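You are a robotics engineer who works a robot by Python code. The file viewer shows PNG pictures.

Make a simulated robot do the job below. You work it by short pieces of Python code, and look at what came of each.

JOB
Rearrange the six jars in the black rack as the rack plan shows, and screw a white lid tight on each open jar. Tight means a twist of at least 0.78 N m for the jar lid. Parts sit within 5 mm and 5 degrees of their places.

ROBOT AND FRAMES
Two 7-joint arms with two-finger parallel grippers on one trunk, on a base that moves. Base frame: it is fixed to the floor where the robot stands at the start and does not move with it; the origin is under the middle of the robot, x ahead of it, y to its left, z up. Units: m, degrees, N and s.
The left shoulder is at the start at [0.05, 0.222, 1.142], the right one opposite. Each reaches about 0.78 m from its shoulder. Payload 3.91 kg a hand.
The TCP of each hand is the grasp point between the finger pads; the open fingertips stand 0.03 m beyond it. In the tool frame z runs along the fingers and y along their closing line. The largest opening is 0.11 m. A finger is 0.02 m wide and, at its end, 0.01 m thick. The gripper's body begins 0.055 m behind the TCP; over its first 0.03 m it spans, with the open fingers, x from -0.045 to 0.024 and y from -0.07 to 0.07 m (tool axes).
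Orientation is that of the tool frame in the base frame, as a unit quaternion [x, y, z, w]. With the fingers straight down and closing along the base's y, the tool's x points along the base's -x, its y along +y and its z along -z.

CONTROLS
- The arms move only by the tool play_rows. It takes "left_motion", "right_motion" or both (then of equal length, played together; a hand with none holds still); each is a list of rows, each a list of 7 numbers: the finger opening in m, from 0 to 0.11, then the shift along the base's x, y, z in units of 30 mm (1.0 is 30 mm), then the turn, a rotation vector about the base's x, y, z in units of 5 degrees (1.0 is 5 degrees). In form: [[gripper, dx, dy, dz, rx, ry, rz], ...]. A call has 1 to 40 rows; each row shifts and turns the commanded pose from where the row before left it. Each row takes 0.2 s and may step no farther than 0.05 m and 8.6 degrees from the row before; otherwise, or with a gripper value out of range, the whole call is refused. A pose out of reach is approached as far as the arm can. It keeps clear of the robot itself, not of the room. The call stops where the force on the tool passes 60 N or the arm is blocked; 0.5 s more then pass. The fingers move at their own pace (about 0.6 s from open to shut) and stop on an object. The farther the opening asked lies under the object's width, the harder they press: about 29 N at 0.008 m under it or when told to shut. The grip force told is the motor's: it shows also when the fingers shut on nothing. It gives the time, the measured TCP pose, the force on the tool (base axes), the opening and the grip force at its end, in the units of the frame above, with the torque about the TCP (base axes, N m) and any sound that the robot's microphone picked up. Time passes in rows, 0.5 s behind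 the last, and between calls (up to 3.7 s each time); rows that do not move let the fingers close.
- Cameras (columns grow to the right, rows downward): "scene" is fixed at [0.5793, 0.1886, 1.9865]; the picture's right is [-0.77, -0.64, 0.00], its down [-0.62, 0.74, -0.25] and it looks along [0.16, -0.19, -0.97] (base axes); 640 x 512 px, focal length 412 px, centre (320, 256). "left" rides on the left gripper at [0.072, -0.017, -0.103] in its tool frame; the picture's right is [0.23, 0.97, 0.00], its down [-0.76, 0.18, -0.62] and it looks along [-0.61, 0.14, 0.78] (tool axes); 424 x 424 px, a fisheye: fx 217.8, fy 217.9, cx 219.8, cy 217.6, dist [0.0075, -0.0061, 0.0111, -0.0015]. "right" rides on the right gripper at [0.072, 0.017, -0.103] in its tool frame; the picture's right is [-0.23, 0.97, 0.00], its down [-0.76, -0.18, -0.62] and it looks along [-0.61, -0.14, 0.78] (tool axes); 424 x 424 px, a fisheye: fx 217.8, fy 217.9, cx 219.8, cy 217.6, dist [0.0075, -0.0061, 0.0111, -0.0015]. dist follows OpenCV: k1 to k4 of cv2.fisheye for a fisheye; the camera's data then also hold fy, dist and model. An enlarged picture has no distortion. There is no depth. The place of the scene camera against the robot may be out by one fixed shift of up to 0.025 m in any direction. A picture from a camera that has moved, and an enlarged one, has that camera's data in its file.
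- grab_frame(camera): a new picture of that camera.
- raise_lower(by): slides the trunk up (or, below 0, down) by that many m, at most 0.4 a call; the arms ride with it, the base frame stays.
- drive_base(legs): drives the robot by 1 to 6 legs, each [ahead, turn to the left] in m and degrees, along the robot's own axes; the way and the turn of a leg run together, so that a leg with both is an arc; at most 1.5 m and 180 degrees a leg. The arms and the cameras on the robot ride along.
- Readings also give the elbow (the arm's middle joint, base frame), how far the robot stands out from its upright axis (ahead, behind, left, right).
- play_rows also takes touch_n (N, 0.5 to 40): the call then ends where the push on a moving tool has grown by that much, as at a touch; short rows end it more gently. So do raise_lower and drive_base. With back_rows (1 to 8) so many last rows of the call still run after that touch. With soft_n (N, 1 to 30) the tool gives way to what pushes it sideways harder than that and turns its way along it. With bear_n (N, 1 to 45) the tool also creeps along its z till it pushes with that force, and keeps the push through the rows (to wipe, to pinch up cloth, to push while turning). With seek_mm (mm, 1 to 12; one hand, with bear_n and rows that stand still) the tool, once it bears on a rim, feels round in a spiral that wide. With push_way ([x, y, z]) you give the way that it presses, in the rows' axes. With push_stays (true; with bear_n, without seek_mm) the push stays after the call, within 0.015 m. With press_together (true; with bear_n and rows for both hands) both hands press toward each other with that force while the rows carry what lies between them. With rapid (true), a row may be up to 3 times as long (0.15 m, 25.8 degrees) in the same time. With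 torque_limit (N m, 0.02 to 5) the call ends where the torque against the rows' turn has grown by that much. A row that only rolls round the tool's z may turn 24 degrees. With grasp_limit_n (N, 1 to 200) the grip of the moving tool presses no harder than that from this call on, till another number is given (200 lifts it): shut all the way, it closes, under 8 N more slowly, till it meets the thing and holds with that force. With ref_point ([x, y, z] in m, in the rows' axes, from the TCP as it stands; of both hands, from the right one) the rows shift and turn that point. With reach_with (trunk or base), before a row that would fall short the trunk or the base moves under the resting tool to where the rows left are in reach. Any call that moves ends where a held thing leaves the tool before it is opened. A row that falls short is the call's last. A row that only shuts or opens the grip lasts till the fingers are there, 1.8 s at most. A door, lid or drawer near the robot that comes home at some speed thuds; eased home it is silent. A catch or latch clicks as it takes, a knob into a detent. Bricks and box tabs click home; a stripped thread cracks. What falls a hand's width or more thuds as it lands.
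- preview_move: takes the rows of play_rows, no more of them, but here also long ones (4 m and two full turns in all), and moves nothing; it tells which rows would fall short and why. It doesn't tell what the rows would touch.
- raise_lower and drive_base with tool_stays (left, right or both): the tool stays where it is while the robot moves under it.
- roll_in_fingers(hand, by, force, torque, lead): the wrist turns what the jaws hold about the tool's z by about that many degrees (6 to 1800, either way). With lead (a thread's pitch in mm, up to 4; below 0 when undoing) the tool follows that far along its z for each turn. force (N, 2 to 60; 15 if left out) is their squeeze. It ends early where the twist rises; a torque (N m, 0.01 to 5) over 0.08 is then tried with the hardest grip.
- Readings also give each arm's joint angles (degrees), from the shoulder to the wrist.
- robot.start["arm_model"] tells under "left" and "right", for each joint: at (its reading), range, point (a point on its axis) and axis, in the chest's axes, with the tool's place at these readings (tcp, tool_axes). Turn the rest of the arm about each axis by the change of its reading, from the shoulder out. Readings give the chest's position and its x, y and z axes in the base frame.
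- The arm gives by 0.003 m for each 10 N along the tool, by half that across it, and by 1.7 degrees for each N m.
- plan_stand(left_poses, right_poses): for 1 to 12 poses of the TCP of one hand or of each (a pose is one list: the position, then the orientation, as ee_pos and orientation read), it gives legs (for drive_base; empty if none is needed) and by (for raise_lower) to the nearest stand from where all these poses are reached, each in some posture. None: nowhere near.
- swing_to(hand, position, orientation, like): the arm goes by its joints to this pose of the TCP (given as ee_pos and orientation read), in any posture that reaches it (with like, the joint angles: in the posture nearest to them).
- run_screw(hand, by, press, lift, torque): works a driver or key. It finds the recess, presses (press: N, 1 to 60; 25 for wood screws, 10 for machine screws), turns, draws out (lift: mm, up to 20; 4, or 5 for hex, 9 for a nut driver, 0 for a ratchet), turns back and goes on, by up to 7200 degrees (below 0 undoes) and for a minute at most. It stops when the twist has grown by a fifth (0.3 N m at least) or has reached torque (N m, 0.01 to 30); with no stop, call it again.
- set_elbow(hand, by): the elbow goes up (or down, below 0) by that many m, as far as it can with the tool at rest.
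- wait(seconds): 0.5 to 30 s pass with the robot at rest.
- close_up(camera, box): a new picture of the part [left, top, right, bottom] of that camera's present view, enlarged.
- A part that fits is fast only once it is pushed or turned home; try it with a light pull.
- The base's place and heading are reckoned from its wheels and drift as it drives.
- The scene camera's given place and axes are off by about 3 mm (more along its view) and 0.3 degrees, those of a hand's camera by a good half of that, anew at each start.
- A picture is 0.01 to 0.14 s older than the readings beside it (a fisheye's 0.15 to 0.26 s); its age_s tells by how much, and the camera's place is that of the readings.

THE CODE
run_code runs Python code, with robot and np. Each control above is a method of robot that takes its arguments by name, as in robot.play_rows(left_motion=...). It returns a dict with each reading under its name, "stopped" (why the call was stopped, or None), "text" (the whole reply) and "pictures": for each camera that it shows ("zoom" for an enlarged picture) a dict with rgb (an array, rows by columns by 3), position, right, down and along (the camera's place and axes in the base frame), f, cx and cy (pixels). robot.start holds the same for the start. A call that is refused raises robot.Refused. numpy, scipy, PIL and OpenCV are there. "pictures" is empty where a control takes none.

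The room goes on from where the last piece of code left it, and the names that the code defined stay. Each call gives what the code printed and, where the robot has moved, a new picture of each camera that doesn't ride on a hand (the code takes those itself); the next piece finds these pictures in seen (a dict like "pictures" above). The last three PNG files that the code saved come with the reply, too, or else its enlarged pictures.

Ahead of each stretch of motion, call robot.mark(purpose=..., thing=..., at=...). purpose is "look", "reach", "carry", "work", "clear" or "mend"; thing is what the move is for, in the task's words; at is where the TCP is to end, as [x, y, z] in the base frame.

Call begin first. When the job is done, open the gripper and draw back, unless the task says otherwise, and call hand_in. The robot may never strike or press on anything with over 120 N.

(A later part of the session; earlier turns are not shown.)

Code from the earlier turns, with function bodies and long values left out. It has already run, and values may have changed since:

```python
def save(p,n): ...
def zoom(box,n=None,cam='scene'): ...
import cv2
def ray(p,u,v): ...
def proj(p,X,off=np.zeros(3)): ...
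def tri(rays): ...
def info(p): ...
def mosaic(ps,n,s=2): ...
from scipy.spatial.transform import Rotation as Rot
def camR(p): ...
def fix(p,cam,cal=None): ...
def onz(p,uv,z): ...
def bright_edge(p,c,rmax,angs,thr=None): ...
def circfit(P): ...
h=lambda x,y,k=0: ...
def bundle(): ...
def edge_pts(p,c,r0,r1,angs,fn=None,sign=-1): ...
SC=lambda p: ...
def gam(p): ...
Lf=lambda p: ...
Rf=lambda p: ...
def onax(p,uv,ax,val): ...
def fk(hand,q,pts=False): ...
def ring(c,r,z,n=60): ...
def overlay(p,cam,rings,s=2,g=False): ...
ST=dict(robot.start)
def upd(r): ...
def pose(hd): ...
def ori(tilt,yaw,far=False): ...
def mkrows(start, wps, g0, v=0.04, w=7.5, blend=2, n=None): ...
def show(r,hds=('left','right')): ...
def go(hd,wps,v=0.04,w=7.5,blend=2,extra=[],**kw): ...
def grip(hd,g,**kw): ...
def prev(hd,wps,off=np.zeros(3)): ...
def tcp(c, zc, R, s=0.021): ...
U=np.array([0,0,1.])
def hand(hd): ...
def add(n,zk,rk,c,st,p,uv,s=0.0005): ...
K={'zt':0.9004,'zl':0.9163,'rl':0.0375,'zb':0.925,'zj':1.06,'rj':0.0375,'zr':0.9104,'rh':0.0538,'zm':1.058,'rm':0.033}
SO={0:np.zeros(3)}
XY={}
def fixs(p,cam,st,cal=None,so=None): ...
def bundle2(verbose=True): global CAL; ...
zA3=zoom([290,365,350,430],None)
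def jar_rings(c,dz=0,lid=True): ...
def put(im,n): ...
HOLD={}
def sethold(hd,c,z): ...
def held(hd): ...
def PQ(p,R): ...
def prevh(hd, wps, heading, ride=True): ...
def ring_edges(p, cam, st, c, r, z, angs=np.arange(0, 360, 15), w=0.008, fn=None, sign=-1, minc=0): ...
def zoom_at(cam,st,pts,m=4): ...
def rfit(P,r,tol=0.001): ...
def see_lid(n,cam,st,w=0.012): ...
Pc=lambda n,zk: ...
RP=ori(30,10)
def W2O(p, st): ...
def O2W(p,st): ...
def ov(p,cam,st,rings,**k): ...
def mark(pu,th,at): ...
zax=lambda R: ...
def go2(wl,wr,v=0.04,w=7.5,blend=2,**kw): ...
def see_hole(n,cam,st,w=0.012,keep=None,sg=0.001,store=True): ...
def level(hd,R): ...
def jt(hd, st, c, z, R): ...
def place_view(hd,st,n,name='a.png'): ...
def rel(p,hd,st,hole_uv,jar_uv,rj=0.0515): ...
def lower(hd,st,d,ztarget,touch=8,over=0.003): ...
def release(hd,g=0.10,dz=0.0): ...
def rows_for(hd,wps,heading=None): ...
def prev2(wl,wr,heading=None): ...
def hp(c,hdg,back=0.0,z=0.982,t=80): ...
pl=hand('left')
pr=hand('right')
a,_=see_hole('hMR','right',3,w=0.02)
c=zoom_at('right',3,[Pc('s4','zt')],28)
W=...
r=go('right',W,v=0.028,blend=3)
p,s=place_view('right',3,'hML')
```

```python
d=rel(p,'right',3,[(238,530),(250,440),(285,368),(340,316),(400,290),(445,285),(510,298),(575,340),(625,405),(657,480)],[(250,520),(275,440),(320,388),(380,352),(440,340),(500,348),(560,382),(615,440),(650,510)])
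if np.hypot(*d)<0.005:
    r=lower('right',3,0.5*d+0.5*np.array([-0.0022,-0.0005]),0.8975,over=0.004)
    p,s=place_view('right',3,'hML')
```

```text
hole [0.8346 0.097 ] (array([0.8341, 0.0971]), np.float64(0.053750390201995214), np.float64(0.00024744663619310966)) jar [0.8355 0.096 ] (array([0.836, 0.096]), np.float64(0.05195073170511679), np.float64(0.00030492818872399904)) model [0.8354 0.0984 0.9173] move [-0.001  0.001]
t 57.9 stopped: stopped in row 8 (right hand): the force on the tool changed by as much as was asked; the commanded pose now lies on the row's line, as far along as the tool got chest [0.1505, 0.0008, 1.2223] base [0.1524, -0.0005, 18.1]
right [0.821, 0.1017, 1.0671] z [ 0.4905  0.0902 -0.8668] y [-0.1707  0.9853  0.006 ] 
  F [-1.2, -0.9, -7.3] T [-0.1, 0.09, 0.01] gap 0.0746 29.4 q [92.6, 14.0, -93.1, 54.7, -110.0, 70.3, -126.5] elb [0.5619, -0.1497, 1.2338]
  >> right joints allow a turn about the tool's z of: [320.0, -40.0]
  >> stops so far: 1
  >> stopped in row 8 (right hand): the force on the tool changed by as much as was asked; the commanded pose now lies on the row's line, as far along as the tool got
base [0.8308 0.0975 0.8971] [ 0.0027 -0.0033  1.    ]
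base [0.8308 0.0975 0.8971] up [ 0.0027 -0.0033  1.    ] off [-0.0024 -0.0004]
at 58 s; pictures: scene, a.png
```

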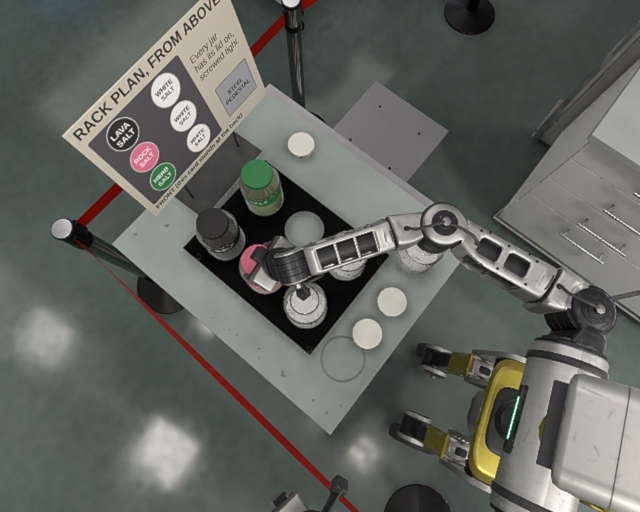

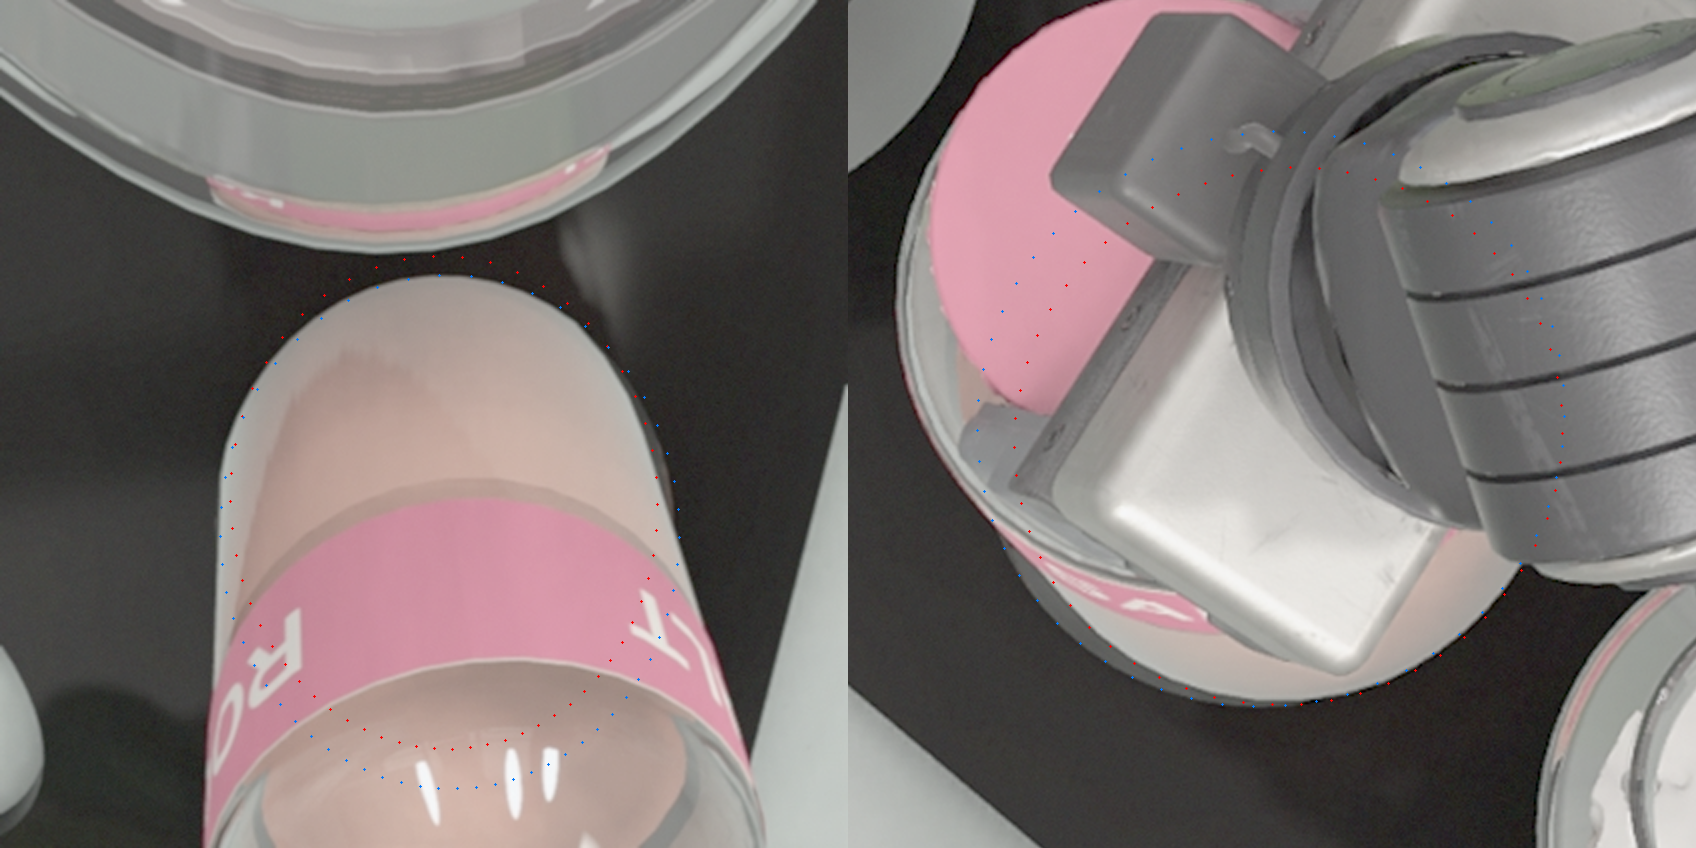

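```python
p0,R0=pose('right')
mark('clear','rock salt jar',p0-0.05*zax(R0))
release('right',0.10,-0.0014)
RA=ori(0,40)
gA=W2O(np.r_[XY['lidA'],K['zt']+0.0325],3)
WR=[(p0-0.045*zax(R0)+0.01*U,R0),([0.72,0.05,1.135],ori(18,20)),([0.58,-0.035,1.13],ori(4,36),0.095),(gA+0.16*U,RA),(gA+0.07*U,RA)]
WL=[([0.45,0.32,1.09],ori(35,-75,True),0.11),([0.47,0.20,1.03],ori(80,-60,True))]
prev2(WL,WR)
mark('reach','white lid',gA)
r=go2(WL,WR,blend=3)
pl=hand('left');pr=hand('right');mosaic([pl,pr],'a.png')
pA=see_lid('lidA','right',3)
```

```text
t 59.5 stopped: None chest [0.15, -0.0, 1.2227] base [0.1525, -0.0005, 18.1]
right [0.8212, 0.1012, 1.0643] z [ 0.4907  0.0883 -0.8668] y [-0.1701  0.9854  0.0041] 
  F [0.5, 0.4, 0.3] T [0.0, -0.04, 0.03] gap 0.0997 0.1 q [92.3, 13.8, -93.2, 54.3, -110.1, 70.0, -126.6] elb [0.5621, -0.1539, 1.2338]
  >> right joints allow a turn about the tool's z of: [320.0, -40.0]
  >> stops so far: 1
every row is in reach
t 63.6 stopped: None chest [0.1499, -0.0, 1.223] base [0.1524, -0.0005, 18.1]
left [0.4691, 0.1992, 1.0314] z [ 0.4927 -0.8521 -0.1768] y [-0.8659 -0.5002 -0.002 ] 
  F [0.8, -0.7, 0.4] T [0.0, 0.01, -0.03] gap 0.1102 0.1 q [49.0, 67.3, -76.6, 120.9, -21.8, 23.3, -99.4] elb [0.14, 0.514, 1.1383]
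right [0.528, -0.0551, 1.0004] z [ 0.0019  0.0007 -1.    ] y [-0.6446  0.7646 -0.0007] 
  F [-0.3, 0.6, 0.5] T [0.0, -0.03, -0.02] gap 0.0948 0.0 q [86.3, 51.8, -92.8, 126.8, -95.3, 86.8, -126.6] elb [0.5252, -0.3422, 1.2086]
  >> left joints allow a turn about the tool's z of: [110.0, -330.0]
  >> right joints allow a turn about the tool's z of: [300.0, -40.0]
  >> stops so far: 1
lidA right [ 0.0007 -0.0012] 20 20
at 64 s; pictures: scene, a.png
```

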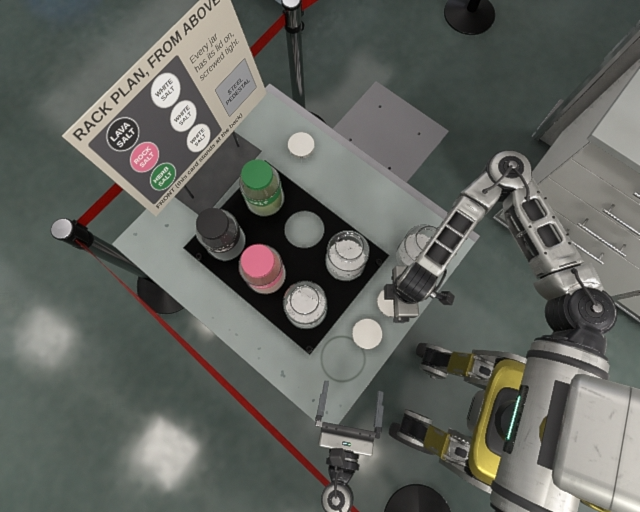

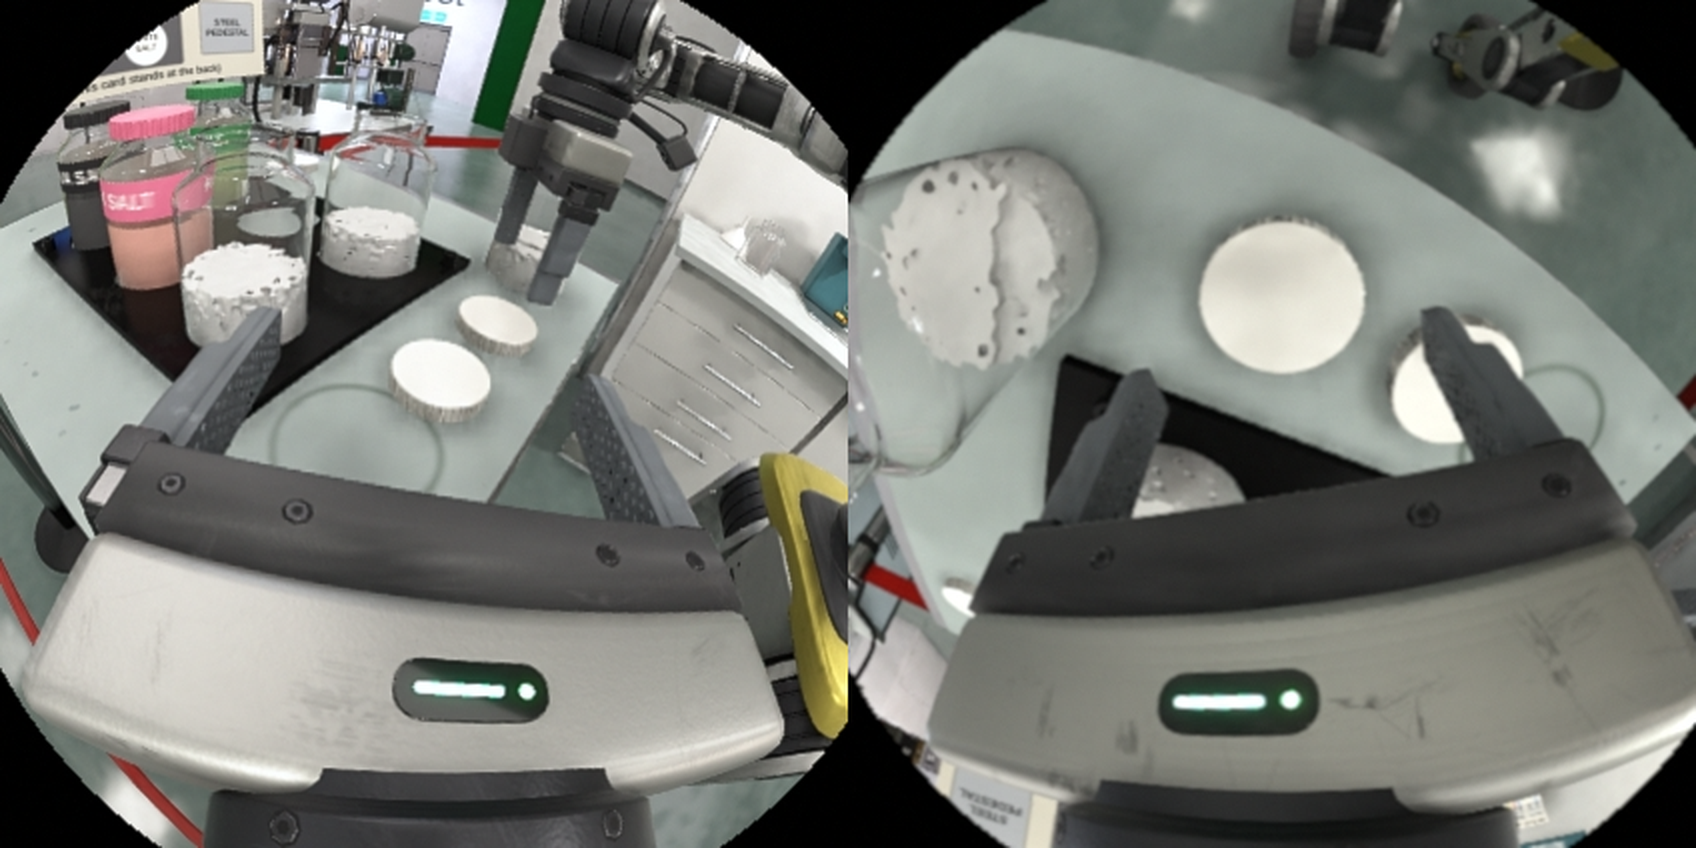

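```python
see_lid('lidA','left',3);see_lid('lidB','left',3)
bundle2(False);print(SO[3],K)
gA=W2O(np.r_[XY['lidA']+[0.0004,-0.0006],K['zt']+0.0325],3)
mark('reach','white lid',gA)
r=go('right',[(gA+0.02*U,RA),(gA,RA)],v=0.02)
Lz=zoom_at('left',3,np.vstack([ring(XY['lidA'],0.07,0.9),ring(XY['lidA'],0.07,0.95)]))
if abs(ST['right_wrist_force'][2])<4: r=grip('right',0.0)
Lz=zoom_at('left',3,np.vstack([ring(XY['lidA'],0.07,0.9),ring(XY['lidA'],0.07,0.95)]))
Rz=zoom([140,140,300,270],None,'right')
p,R=pose('right'); c=p+0.017*zax(R)
put(np.hstack([ov(Lz,'left',3,[ring(XY['lidA'],K['rl'],K['zl']),ring(XY['lidA'],K['rl'],K['zt'])]),overlay(Rz,'right',[ring(c,K['rl'],K['zl'])])]),'a.png')
```

```text
lidA left [ 0.0045 -0.006 ] 21 21
lidB left [ 0.0042 -0.004 ] 24 24
cost 86.1 849 bad [('cFL', 'left', 1.6)]
[-0.001  -0.0067 -0.0132] {'zt': np.float64(0.8991908219110559), 'zl': np.float64(0.9146684912031796), 'rl': np.float64(0.03758991067897046), 'zb': np.float64(0.9238280571697363), 'zj': np.float64(1.0614157759649065), 'rj': np.float64(0.037675930866174816), 'zr': np.float64(0.9097790824728375), 'rh': np.float64(0.054160582658223946), 'zm': np.float64(1.0589780307656869), 'rm': np.float64(0.03296989417347613)}
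t 65.2 stopped: None chest [0.1483, -0.0003, 1.2233] base [0.1524, -0.0005, 18.1]
right [0.5338, -0.0543, 0.9323] z [ 0.0019  0.0007 -1.    ] y [-0.6446  0.7646 -0.0007] 
  F [-0.7, -0.4, -0.6] T [-0.01, 0.01, -0.01] gap 0.0948 0.1 q [79.0, 50.2, -99.1, 122.2, -105.6, 79.0, -127.7] elb [0.5257, -0.3388, 1.1819]
  >> right joints allow a turn about the tool's z of: [310.0, -40.0]
  >> stops so far: 1
t 66.1 stopped: None chest [0.1484, -0.0003, 1.2233] base [0.1525, -0.0005, 18.1]
right [0.5337, -0.0542, 0.9321] z [-0.0007  0.0019 -1.    ] y [-0.6446  0.7646  0.0019] 
  F [0.1, 0.9, -0.6] T [0.01, 0.01, 0.0] gap 0.0743 29.4 q [79.0, 50.2, -99.1, 122.2, -105.6, 79.0, -127.7] elb [0.5243, -0.3341, 1.1813]
  >> left_mean force: [-0.07, -0.21, -0.2]
  >> right_mean force: [0.04, 0.23, -0.07]
  >> right joints allow a turn about the tool's z of: [310.0, -40.0]
  >> stops so far: 1
at 66 s; pictures: scene, a.png
```

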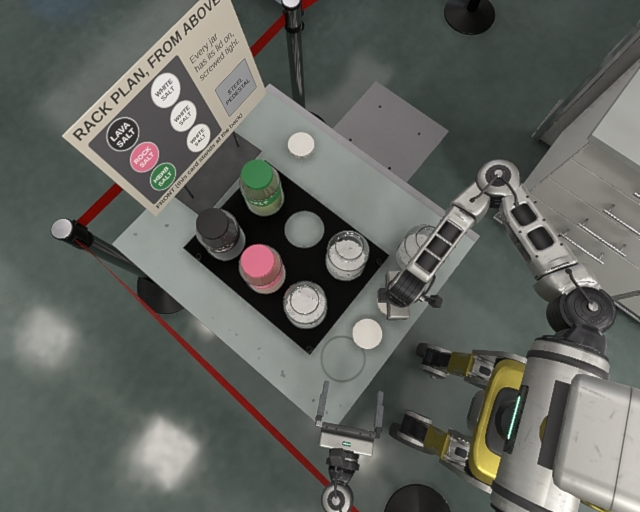

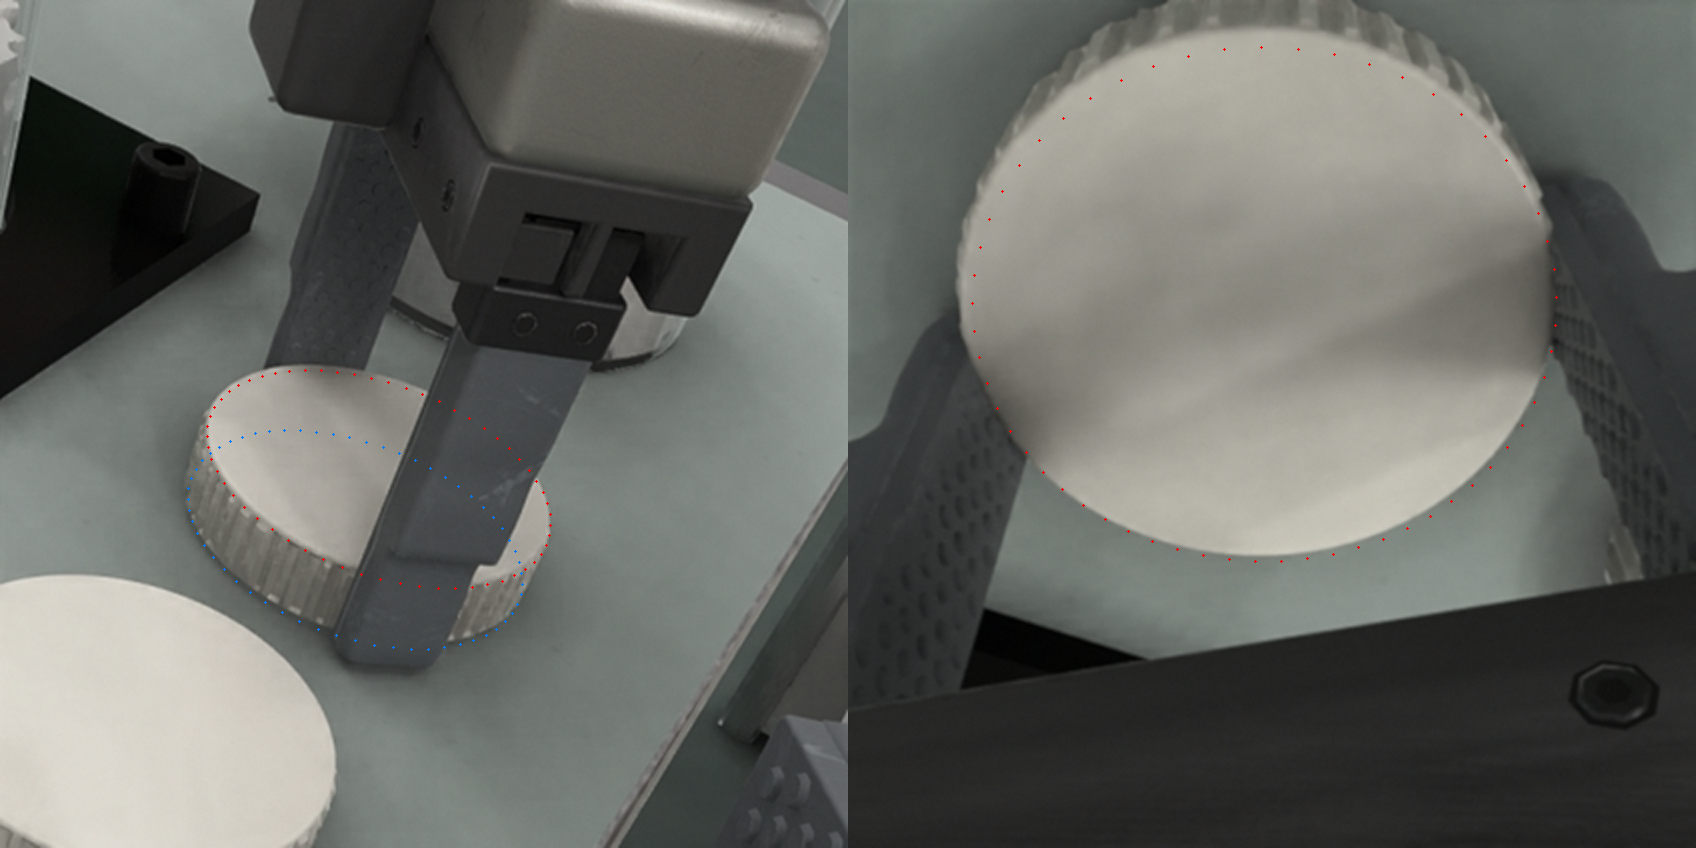

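```python
MOUNT={'left':[], 'right':[]}
def note_mount(hd,pic):
    p,R=pose(hd); MOUNT[hd].append((R.inv().apply(pic['position']-p),Rot.from_matrix(R.as_matrix().T@camR(pic))))
def toolcam(hd,pic):
    q=dict(pic); q['position']=np.array([0.072,0.017 if hd=='right' else -0.017,-0.103]); M=Rot.concatenate([m[1] for m in MOUNT[hd]]).mean().as_matrix()
    q['right'],q['down'],q['along']=M.T; return fix(q,hd)
note_mount('right',Rz);note_mount('left',Lz);print(MOUNT)
uv=[h(*q,1) for q in [(968,270),(1000,165),(1070,90),(1160,43),(1260,28),(1360,45),(1450,100),(1520,185),(1535,390),(1470,480),(1380,535),(1260,555),(1150,538),(1060,487)]]
for z in(0.016,0.0175,0.019): print(z,circfit(onz(toolcam('right',Rz),uv,z)))
p,R=pose('right'); zl=p[2]-K['zl']; c=circfit(onz(toolcam('right',Rz),uv,zl))[0]
HOLD['right']=(np.array([c[0],0,p[2]-K['zt']]),np.array([0,0,-1.]));print(HOLD['right'])
WR=[(p+0.17*U,RA),(p+[0.005,-0.03,0.2],RA),jt('right',3,XY['w3'],1.095,RA)]
def hpo(n,hdg,st,back=0.0,**k):
    p,R=hp(XY[n],hdg,back,**k); return W2O(p,st),R
pl0,Rl0=pose('left')
WL=[([0.465,0.16,1.028],Rl0),([0.47,-0.03,1.012],ori(80,-60,True)),hpo('w3',-60,3,0.075)]
a=mkrows(pose('left'),WL,0.11,0.04,7.5,3); b=mkrows(pose('right'),WR,0.0,0.035,7.5,2)
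def still(g,n): return [[g,0,0,0,0,0,0]]*n
a=still(0.11,5)+a; b=b+still(0.0,len(a)-len(b)); print(len(a),len(b))
print(robot.preview_move(left_motion=a,right_motion=b)['text'])
mark('carry','white lid',jt('right',3,XY['w3'],1.05,RA)[0])
r=upd(robot.play_rows(left_motion=a,right_motion=b)); show(r)
Lw=zoom([110,10,330,260],None,'left'); Rw=zoom([120,60,320,260],None,'right'); note_mount('left',Lw);note_mount('right',Rw)
put(np.hstack([ov(Lw,'left',3,jar_rings(XY['w3'],lid=False)),ov(Rw,'right',3,jar_rings(XY['w3'],lid=False))]),'a.png')
```

```text
{'left': [(array([ 0.0718, -0.018 , -0.1042]), Rotation.from_matrix(array([[ 0.2275, -0.7625, -0.6057],
                            [ 0.9738,  0.1783,  0.1413],
                            [ 0.0002, -0.622 ,  0.783 ]])))], 'right': [(array([ 0.0712,  0.0171, -0.1021]), Rotation.from_matrix(array([[-0.2269, -0.761 , -0.6078],
                            [ 0.9739, -0.1774, -0.1415],
                            [-0.0001, -0.6241,  0.7814]])))]}
0.016 (array([ 0.0025, -0.0005]), np.float64(0.03767394491741529), np.float64(0.0003234179189167657))
0.0175 (array([ 0.0017, -0.0007]), np.float64(0.03814911134613984), np.float64(0.0003274970600275276))
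0.019 (array([ 0.0008, -0.0009]), np.float64(0.03862427777486438), np.float64(0.00033157620113828944))
(array([0.0017, 0.    , 0.0329]), array([ 0.,  0., -1.]))
17 17
every row is in reach
t 70.6 stopped: None chest [0.1489, 0.0009, 1.2214] base [0.1524, -0.0005, 18.1]
left [0.5182, -0.1228, 0.9951] z [ 0.4994 -0.8499 -0.168 ] y [-0.8623 -0.5064 -0.0013] 
  F [0.3, -1.1, 0.2] T [0.0, -0.02, -0.02] gap 0.1102 0.0 q [60.2, 5.9, -101.0, 101.3, -22.4, -22.3, -96.6] elb [0.3672, 0.3194, 1.0711]
right [0.5593, -0.1969, 1.1279] z [-0.0007  0.0019 -1.    ] y [-0.6446  0.7646  0.0019] 
  F [0.5, 1.1, -0.7] T [-0.01, -0.01, 0.03] gap 0.0743 29.3 q [99.5, 78.4, -79.4, 124.8, -76.7, 105.0, -153.4] elb [0.4299, -0.4418, 1.2401]
  >> left joints allow a turn about the tool's z of: [150.0, -190.0]
  >> right joints allow a turn about the tool's z of: [320.0, -20.0]
  >> stops so far: 1
at 71 s; pictures: scene, a.png
```

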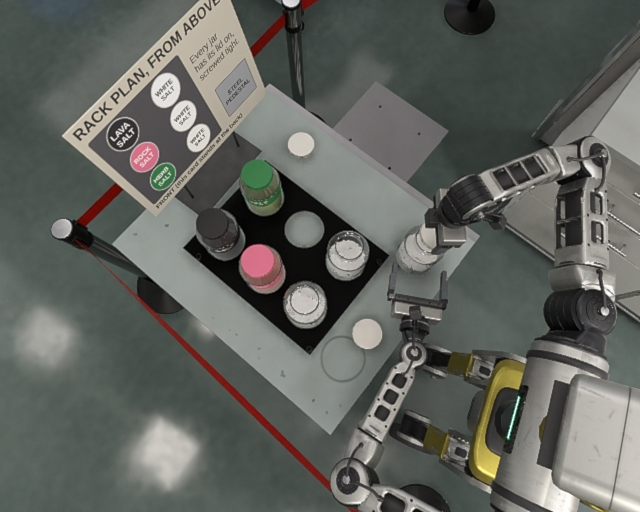

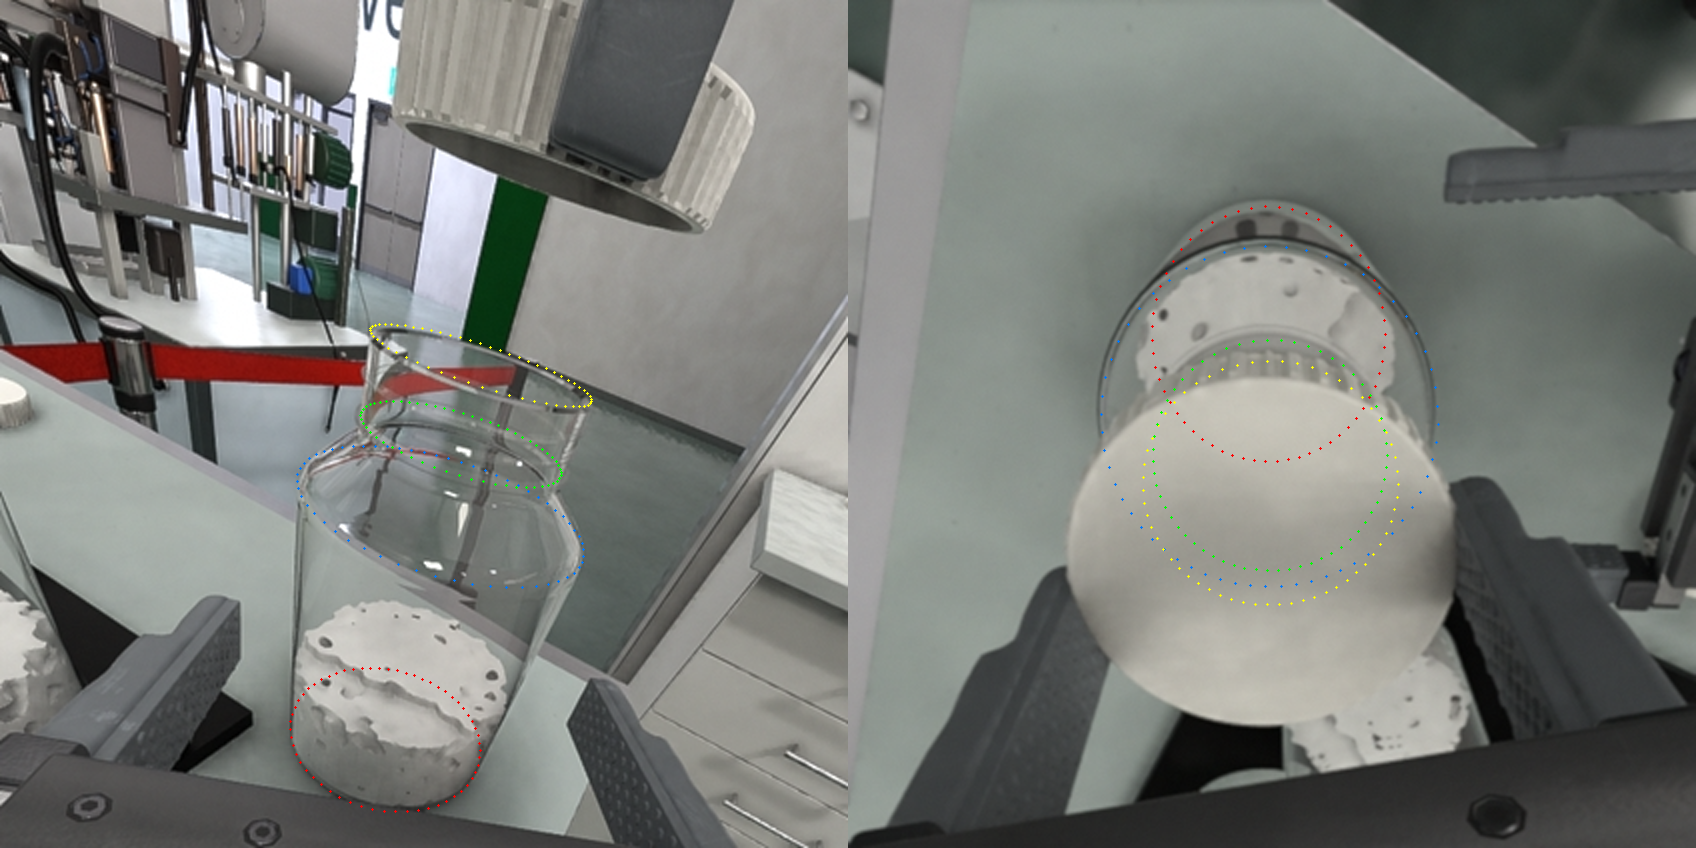

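```python
g,Rg=hpo('w3',-60,3)
mark('reach','white salt jar',g)
r=go('left',[(g,Rg)],v=0.018,blend=2)
if np.linalg.norm(ST['left_wrist_force'])<3.5: r=grip('left',0.0)
Lw=zoom([110,0,330,200],None,'left'); Rw=zoom([120,60,320,260],None,'right'); note_mount('left',Lw);note_mount('right',Rw)
b,u=held('right');b=O2W(b,3);print(b,XY['w3'])
rs=jar_rings(XY['w3'],lid=False)+[ring(b,K['rl'],b[2]),ring(b,K['rl'],b[2]+0.0155)]
put(np.hstack([ov(Lw,'left',3,rs),ov(Rw,'right',3,rs)]),'a.png')
```

```text
t 72.5 stopped: None chest [0.1488, 0.0009, 1.2214] base [0.1524, -0.0005, 18.1]
left [0.5554, -0.1884, 0.9848] z [ 0.4843 -0.8569 -0.1766] y [-0.8704 -0.4923  0.0019] 
  F [-1.4, 0.1, 0.1] T [-0.04, 0.0, 0.01] gap 0.1102 0.0 q [59.2, -8.3, -100.0, 82.3, -21.8, -16.8, -95.1] elb [0.3828, 0.2469, 1.0709]
  >> left joints allow a turn about the tool's z of: [140.0, -160.0]
  >> stops so far: 1
t 73.4 stopped: None chest [0.1488, 0.0008, 1.2214] base [0.1524, -0.0005, 18.1]
left [0.5565, -0.1881, 0.9842] z [ 0.4861 -0.856  -0.176 ] y [-0.8696 -0.4938 -0.0002] 
  F [-2.4, 0.6, 0.9] T [0.28, 0.18, 0.06] gap 0.102 28.7 q [59.2, -8.3, -100.0, 82.1, -22.0, -16.4, -95.1] elb [0.3859, 0.2479, 1.0668]
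  >> left_mean force: [-1.07, -0.35, 0.33]
  >> right_mean force: [0.2, 0.02, 0.17]
  >> left joints allow a turn about the tool's z of: [140.0, -160.0]
  >> stops so far: 1
[ 0.5543 -0.2015  1.095 ] [ 0.5567 -0.1994]
at 73 s; pictures: scene, a.png
```

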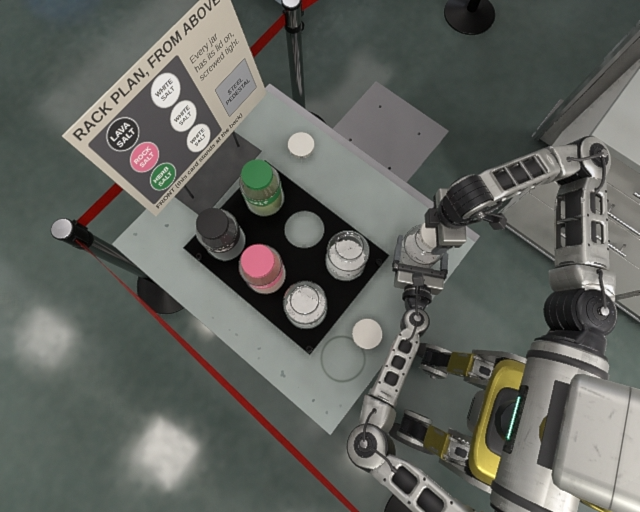

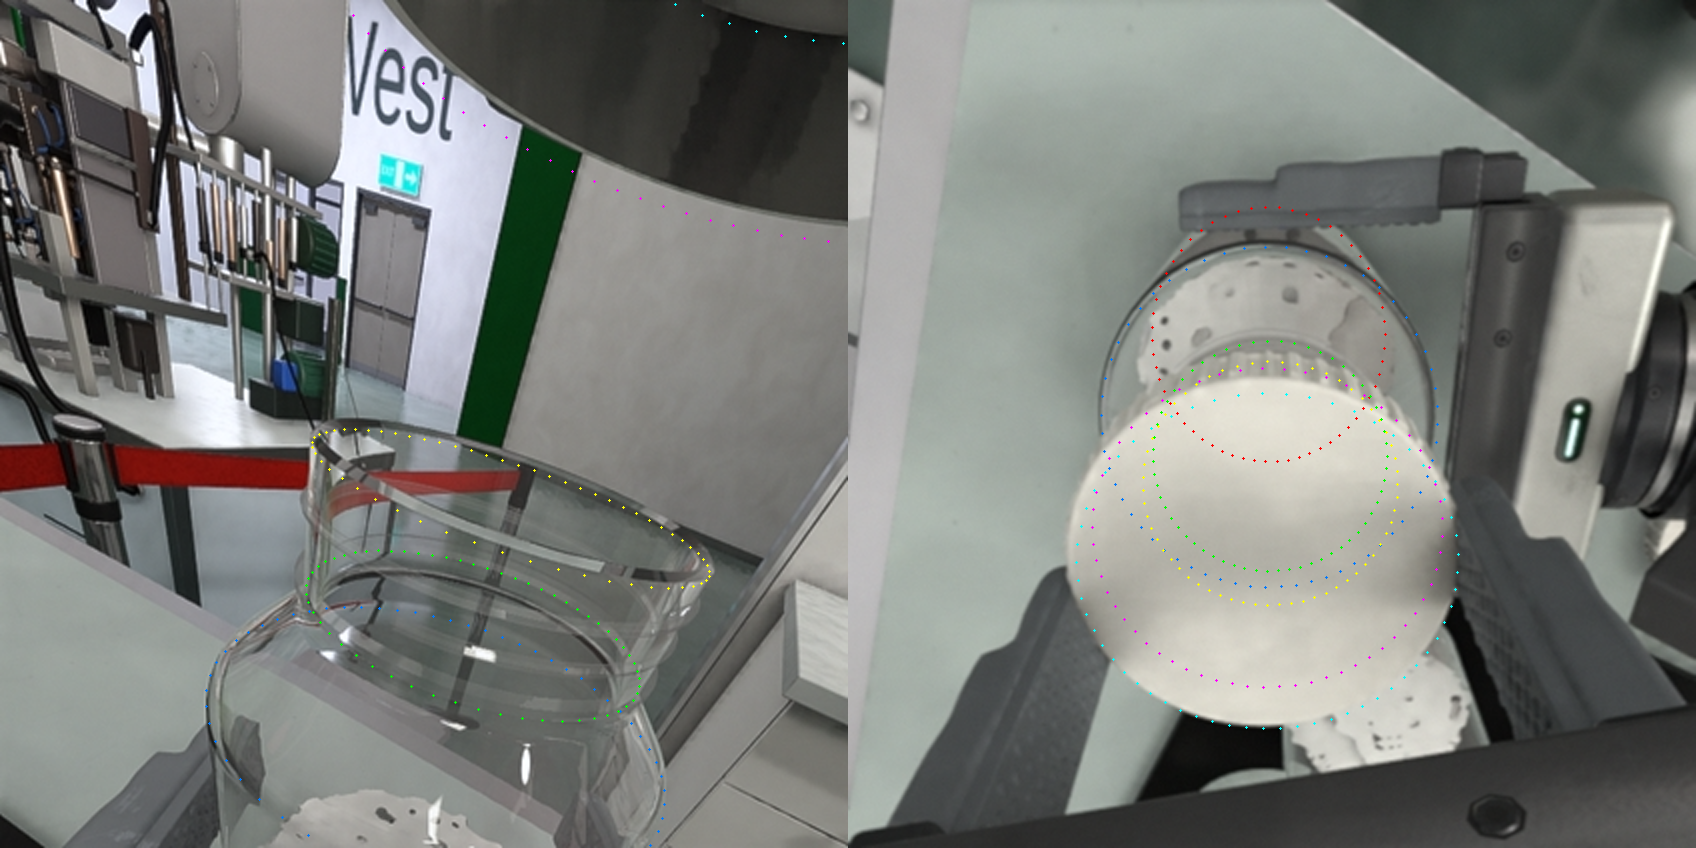

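```python
p,R=pose('right')
mark('carry','white lid',jt('right',3,XY['w3'],1.05,RA)[0])
r=go('right',[(p+[0.003,0.0028,-0.029],R)],v=0.015,blend=1)
Lw=zoom([110,0,320,150],None,'left'); Rw=zoom([120,60,320,260],None,'right'); note_mount('left',Lw);note_mount('right',Rw)
mosaic([Lw,Rw],'a.png')
```

```text
t 74.4 stopped: None chest [0.1488, 0.0009, 1.2214] base [0.1525, -0.0005, 18.1]
right [0.5621, -0.1917, 1.0996] z [ 0.0012  0.0026 -1.    ] y [-0.6446  0.7646  0.0012] 
  F [0.0, 0.7, 0.0] T [0.0, 0.01, 0.02] gap 0.0743 28.9 q [95.8, 78.4, -81.3, 125.6, -80.6, 100.7, -153.6] elb [0.4292, -0.4422, 1.2347]
  >> right joints allow a turn about the tool's z of: [320.0, -10.0]
  >> stops so far: 1
at 74 s; pictures: scene, a.png
```

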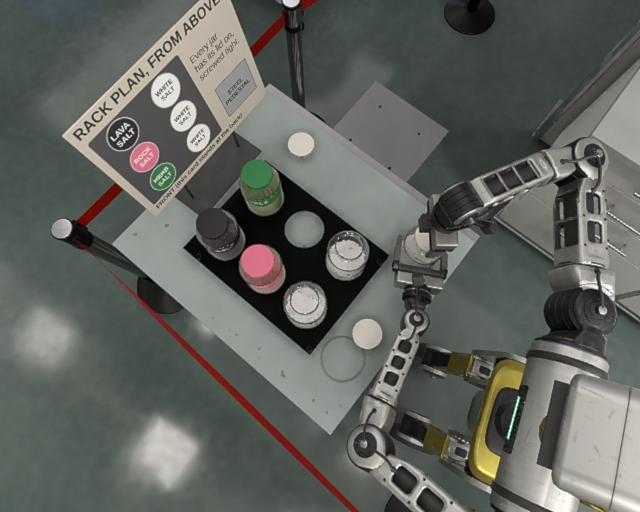

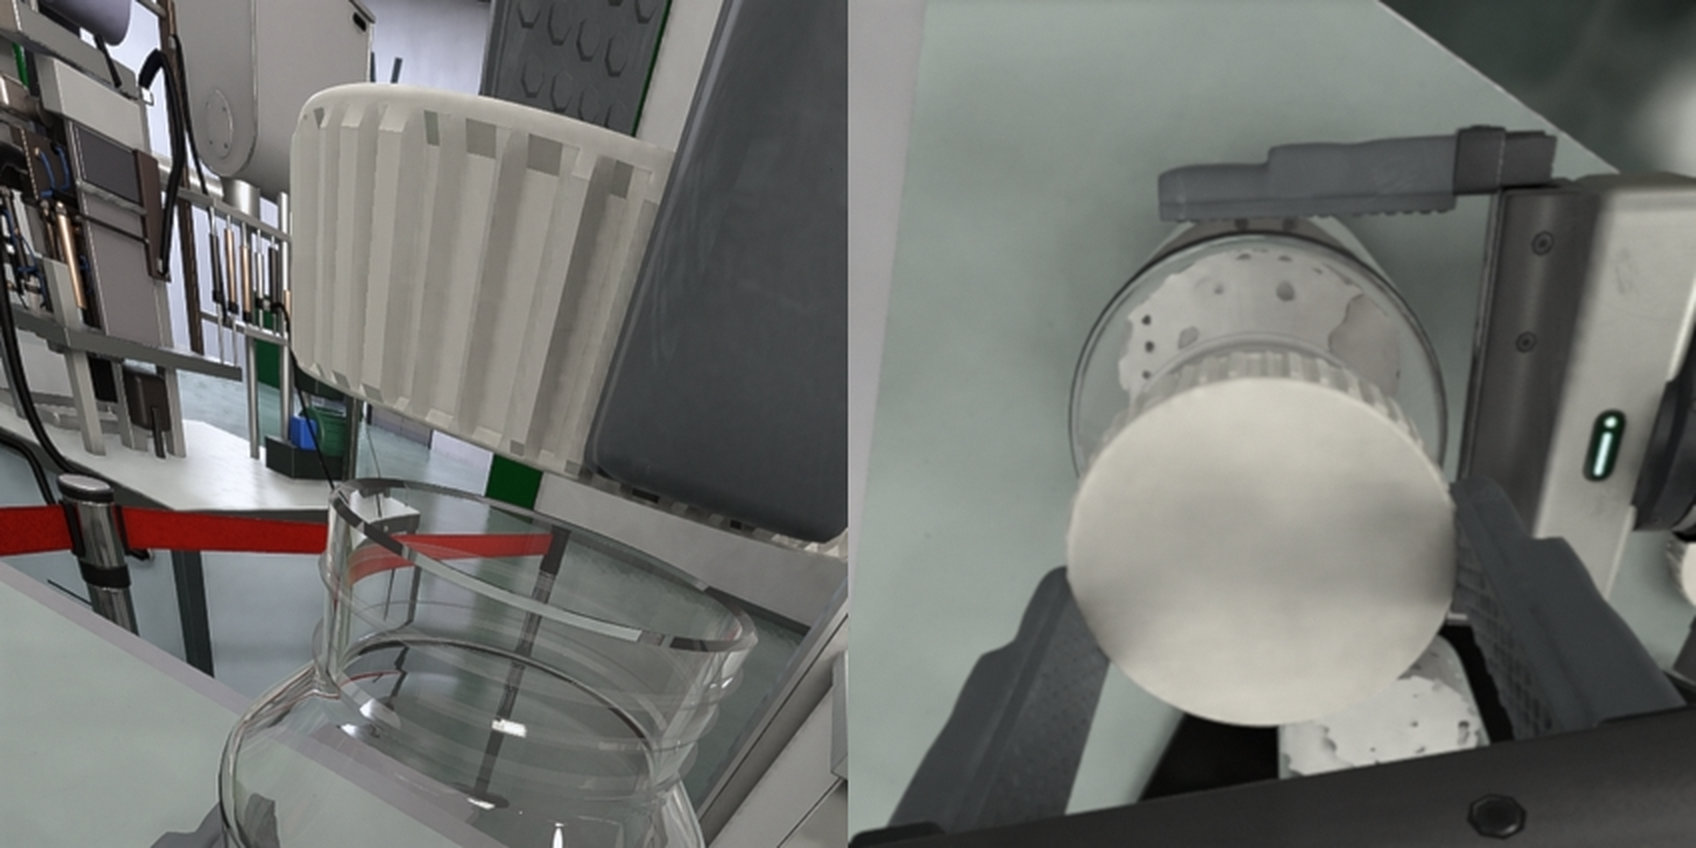

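```python
def side_view(cam,st,c,z0=1.0,z1=1.10,half=0.07,res=8000):
    # level view onto the upright plane through c, square to the line of sight; 8 px per mm
    f=robot.grab_frame(camera=cam)['pictures'][cam]; q=fixs(f,cam,st); d=np.r_[c[:2]-q['position'][:2],0]; D=np.linalg.norm(d); d/=D; rt=np.cross(d,U)
    u=np.arange(-half,half,1/res); z=np.arange(z1,z0,-1/res); UU,ZZ=np.meshgrid(u,z)
    X=np.r_[c[:2],0]+UU.reshape(-1,1)*rt+ZZ.reshape(-1,1)*U
    uv=proj(q,X).astype(np.float32); im=cv2.remap(np.asarray(f['rgb'],np.uint8),uv[:,0].reshape(UU.shape),uv[:,1].reshape(UU.shape),cv2.INTER_CUBIC)
    for sel in (UU.ravel()<0.005,UU.ravel()>-0.005):
        b=[max(0,uv[sel,0].min()-2),max(0,uv[sel,1].min()-2),min(424,uv[sel,0].max()+2),min(424,uv[sel,1].max()+2)]
        p=zoom([int(a) for a in b],None,cam); w=proj(fixs(p,cam,st),X).astype(np.float32)
        i2=cv2.remap(np.asarray(p['rgb'],np.uint8),w[:,0].reshape(UU.shape),w[:,1].reshape(UU.shape),cv2.INTER_CUBIC)
        m=((w>1).all(1)&(w<422).all(1)&sel).reshape(UU.shape); im[m]=i2[m]
    for zz in np.arange(np.ceil(z0*100)/100,z1,0.01):
        y=int((z1-zz)*res); cv2.line(im,(0,y),(14,y),(255,0,0),1); cv2.putText(im,'%.2f'%zz,(16,y+4),0,0.4,(255,0,0))
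    cv2.line(im,(int(half*res),0),(int(half*res),im.shape[0]),(255,0,0),1)
    def cyl(xl,xr,r):
        a=np.arctan((np.array([xl,xr])/res-half)/D); m=a.mean(); dist=r/np.sin((a[1]-a[0])/2)
        return (q['position']+dist*(np.cos(m)*d+np.sin(m)*rt))[:2],'lateral %.4f dist %.4f (D %.4f)'%(D*np.tan(m),dist,D)
    return im,cyl,rt,q
im,cylL,rtL,qL=side_view('left',3,XY['w3']); put(im,'a.png'); print(rtL,qL['position'])
q=fixs(Rw,'right',3)
lid_uv=bright_edge(Rw,h(1262,552,1),110,np.r_[np.arange(20,160,14),np.arange(200,345,12)])
print('lid',circfit(onz(q,[h(*a,1) for a in [(1070,545),(1095,470),(1170,402),(1265,378),(1360,402),(1430,468),(1430,640),(1360,700),(1265,725),(1170,702),(1110,650)]],ST['right_ee_pos'][2]-0.0165)))
for z in (1.012,1.016,1.02): print('shoulder',z,circfit(onz(q,[h(*a,1) for a in [(1075,465),(1068,410),(1085,335),(1135,270),(1200,237),(1258,229),(1320,240),(1385,280),(1430,340),(1448,415)]],z)))
print('neck base',circfit(onz(q,[h(*a,1) for a in [(1135,400),(1165,365),(1210,340),(1258,331),(1305,340),(1345,362)]],1.037)))
```

```text
[-0.943  -0.3328  0.    ] [ 0.5238 -0.1061  1.0749]
lid (array([ 0.5579, -0.1973]), np.float64(0.03773617376199205), np.float64(0.0003474677573358373))
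shoulder 1.012 (array([ 0.5587, -0.199 ]), np.float64(0.052016825489256034), np.float64(0.00020138873964965111))
shoulder 1.016 (array([ 0.5574, -0.1996]), np.float64(0.0509276486786163), np.float64(0.0001971718743740779))
shoulder 1.02 (array([ 0.5561, -0.2002]), np.float64(0.049838471867976124), np.float64(0.0001929550090984998))
neck base (array([ 0.5581, -0.1991]), np.float64(0.03479698370786415), np.float64(7.971238026458338e-05))
at 74 s; pictures: a.png
```

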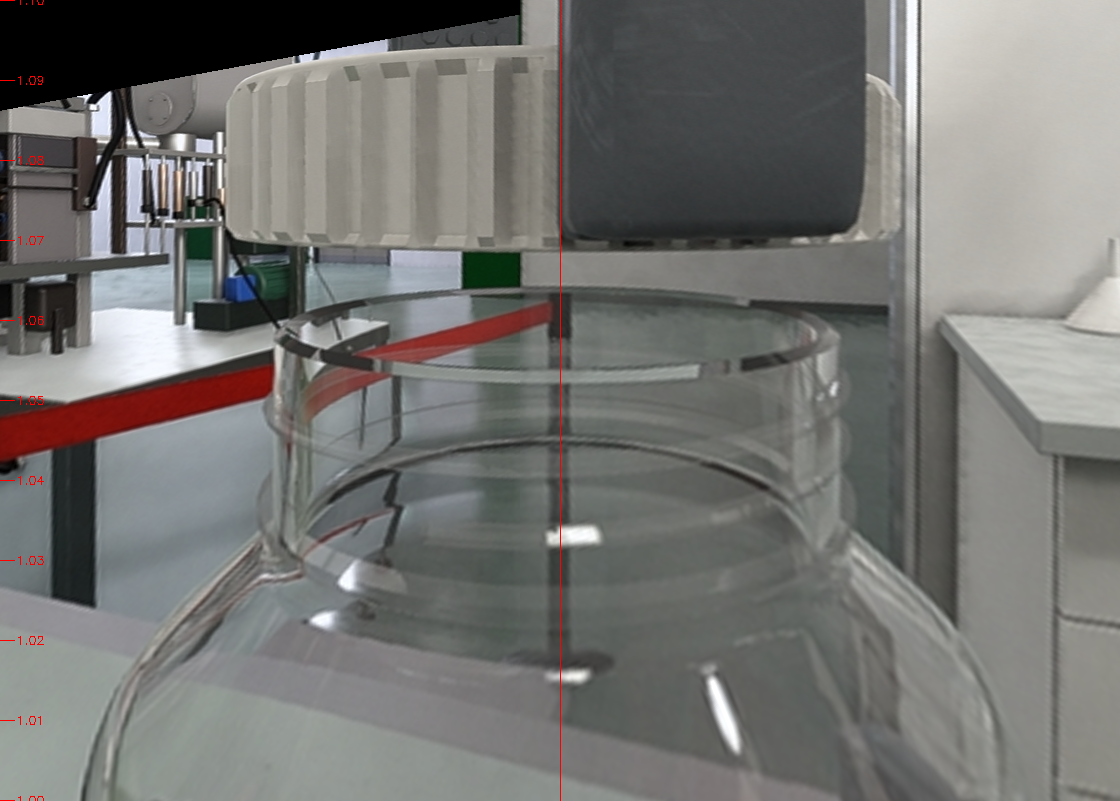

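```python
print(cylL(226,902,0.0378),cylL(275,839,0.033))
p,R=pose('right')
mark('carry','white lid',p+[0.001,-0.0018,-0.02])
r=go('right',[(p+[0.001,-0.0018,-0.004],R),(p+[0.001,-0.0018,-0.027],R)],v=0.004,blend=1,touch_n=6); show(r,('left',))
im,cylL,rtL,qL=side_view('left',3,XY['w3']); put(im,'a.png')
```

```text
(array([ 0.5554, -0.197 ]), 'lateral 0.0004 dist 0.0963 (D 0.0990)') (array([ 0.5568, -0.1988]), 'lateral -0.0003 dist 0.0984 (D 0.0990)')
t 76.3 stopped: stopped in row 7 (right hand): the force on the tool changed by as much as was asked; the commanded pose now lies on the row's line, as far along as the tool got chest [0.1487, 0.0011, 1.2213] base [0.1524, -0.0005, 18.1]
right [0.5637, -0.1933, 1.0817] z [-0.0007  0.0019 -1.    ] y [-0.6446  0.7646  0.0019] 
  F [-1.8, 2.3, 0.6] T [0.09, 0.03, 0.0] gap 0.0743 29.2 q [93.2, 79.4, -82.4, 126.1, -83.1, 98.1, -154.5] elb [0.428, -0.4449, 1.2254]
  >> right joints allow a turn about the tool's z of: [320.0, -10.0]
  >> stops so far: 1
  >> stopped in row 7 (right hand): the force on the tool changed by as much as was asked; the commanded pose now lies on the row's line, as far along as the tool got
t 76.3 stopped: stopped in row 7 (right hand): the force on the tool changed by as much as was asked; the commanded pose now lies on the row's line, as far along as the tool got chest [0.1487, 0.0011, 1.2213] base [0.1524, -0.0005, 18.1]
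left [0.5568, -0.1882, 0.9842] z [ 0.4867 -0.856  -0.1743] y [-0.8693 -0.4943  0.0003] 
  F [-0.5, -1.1, -0.4] T [-0.01, -0.03, -0.03] gap 0.1019 29.1 q [59.1, -8.3, -99.9, 82.0, -22.1, -16.4, -95.1] elb [0.3823, 0.2438, 1.0693]
  >> right joints allow a turn about the tool's z of: [320.0, -10.0]
  >> stops so far: 1
  >> stopped in row 7 (right hand): the force on the tool changed by as much as was asked; the commanded pose now lies on the row's line, as far along as the tool got
at 76 s; pictures: scene, a.png
```

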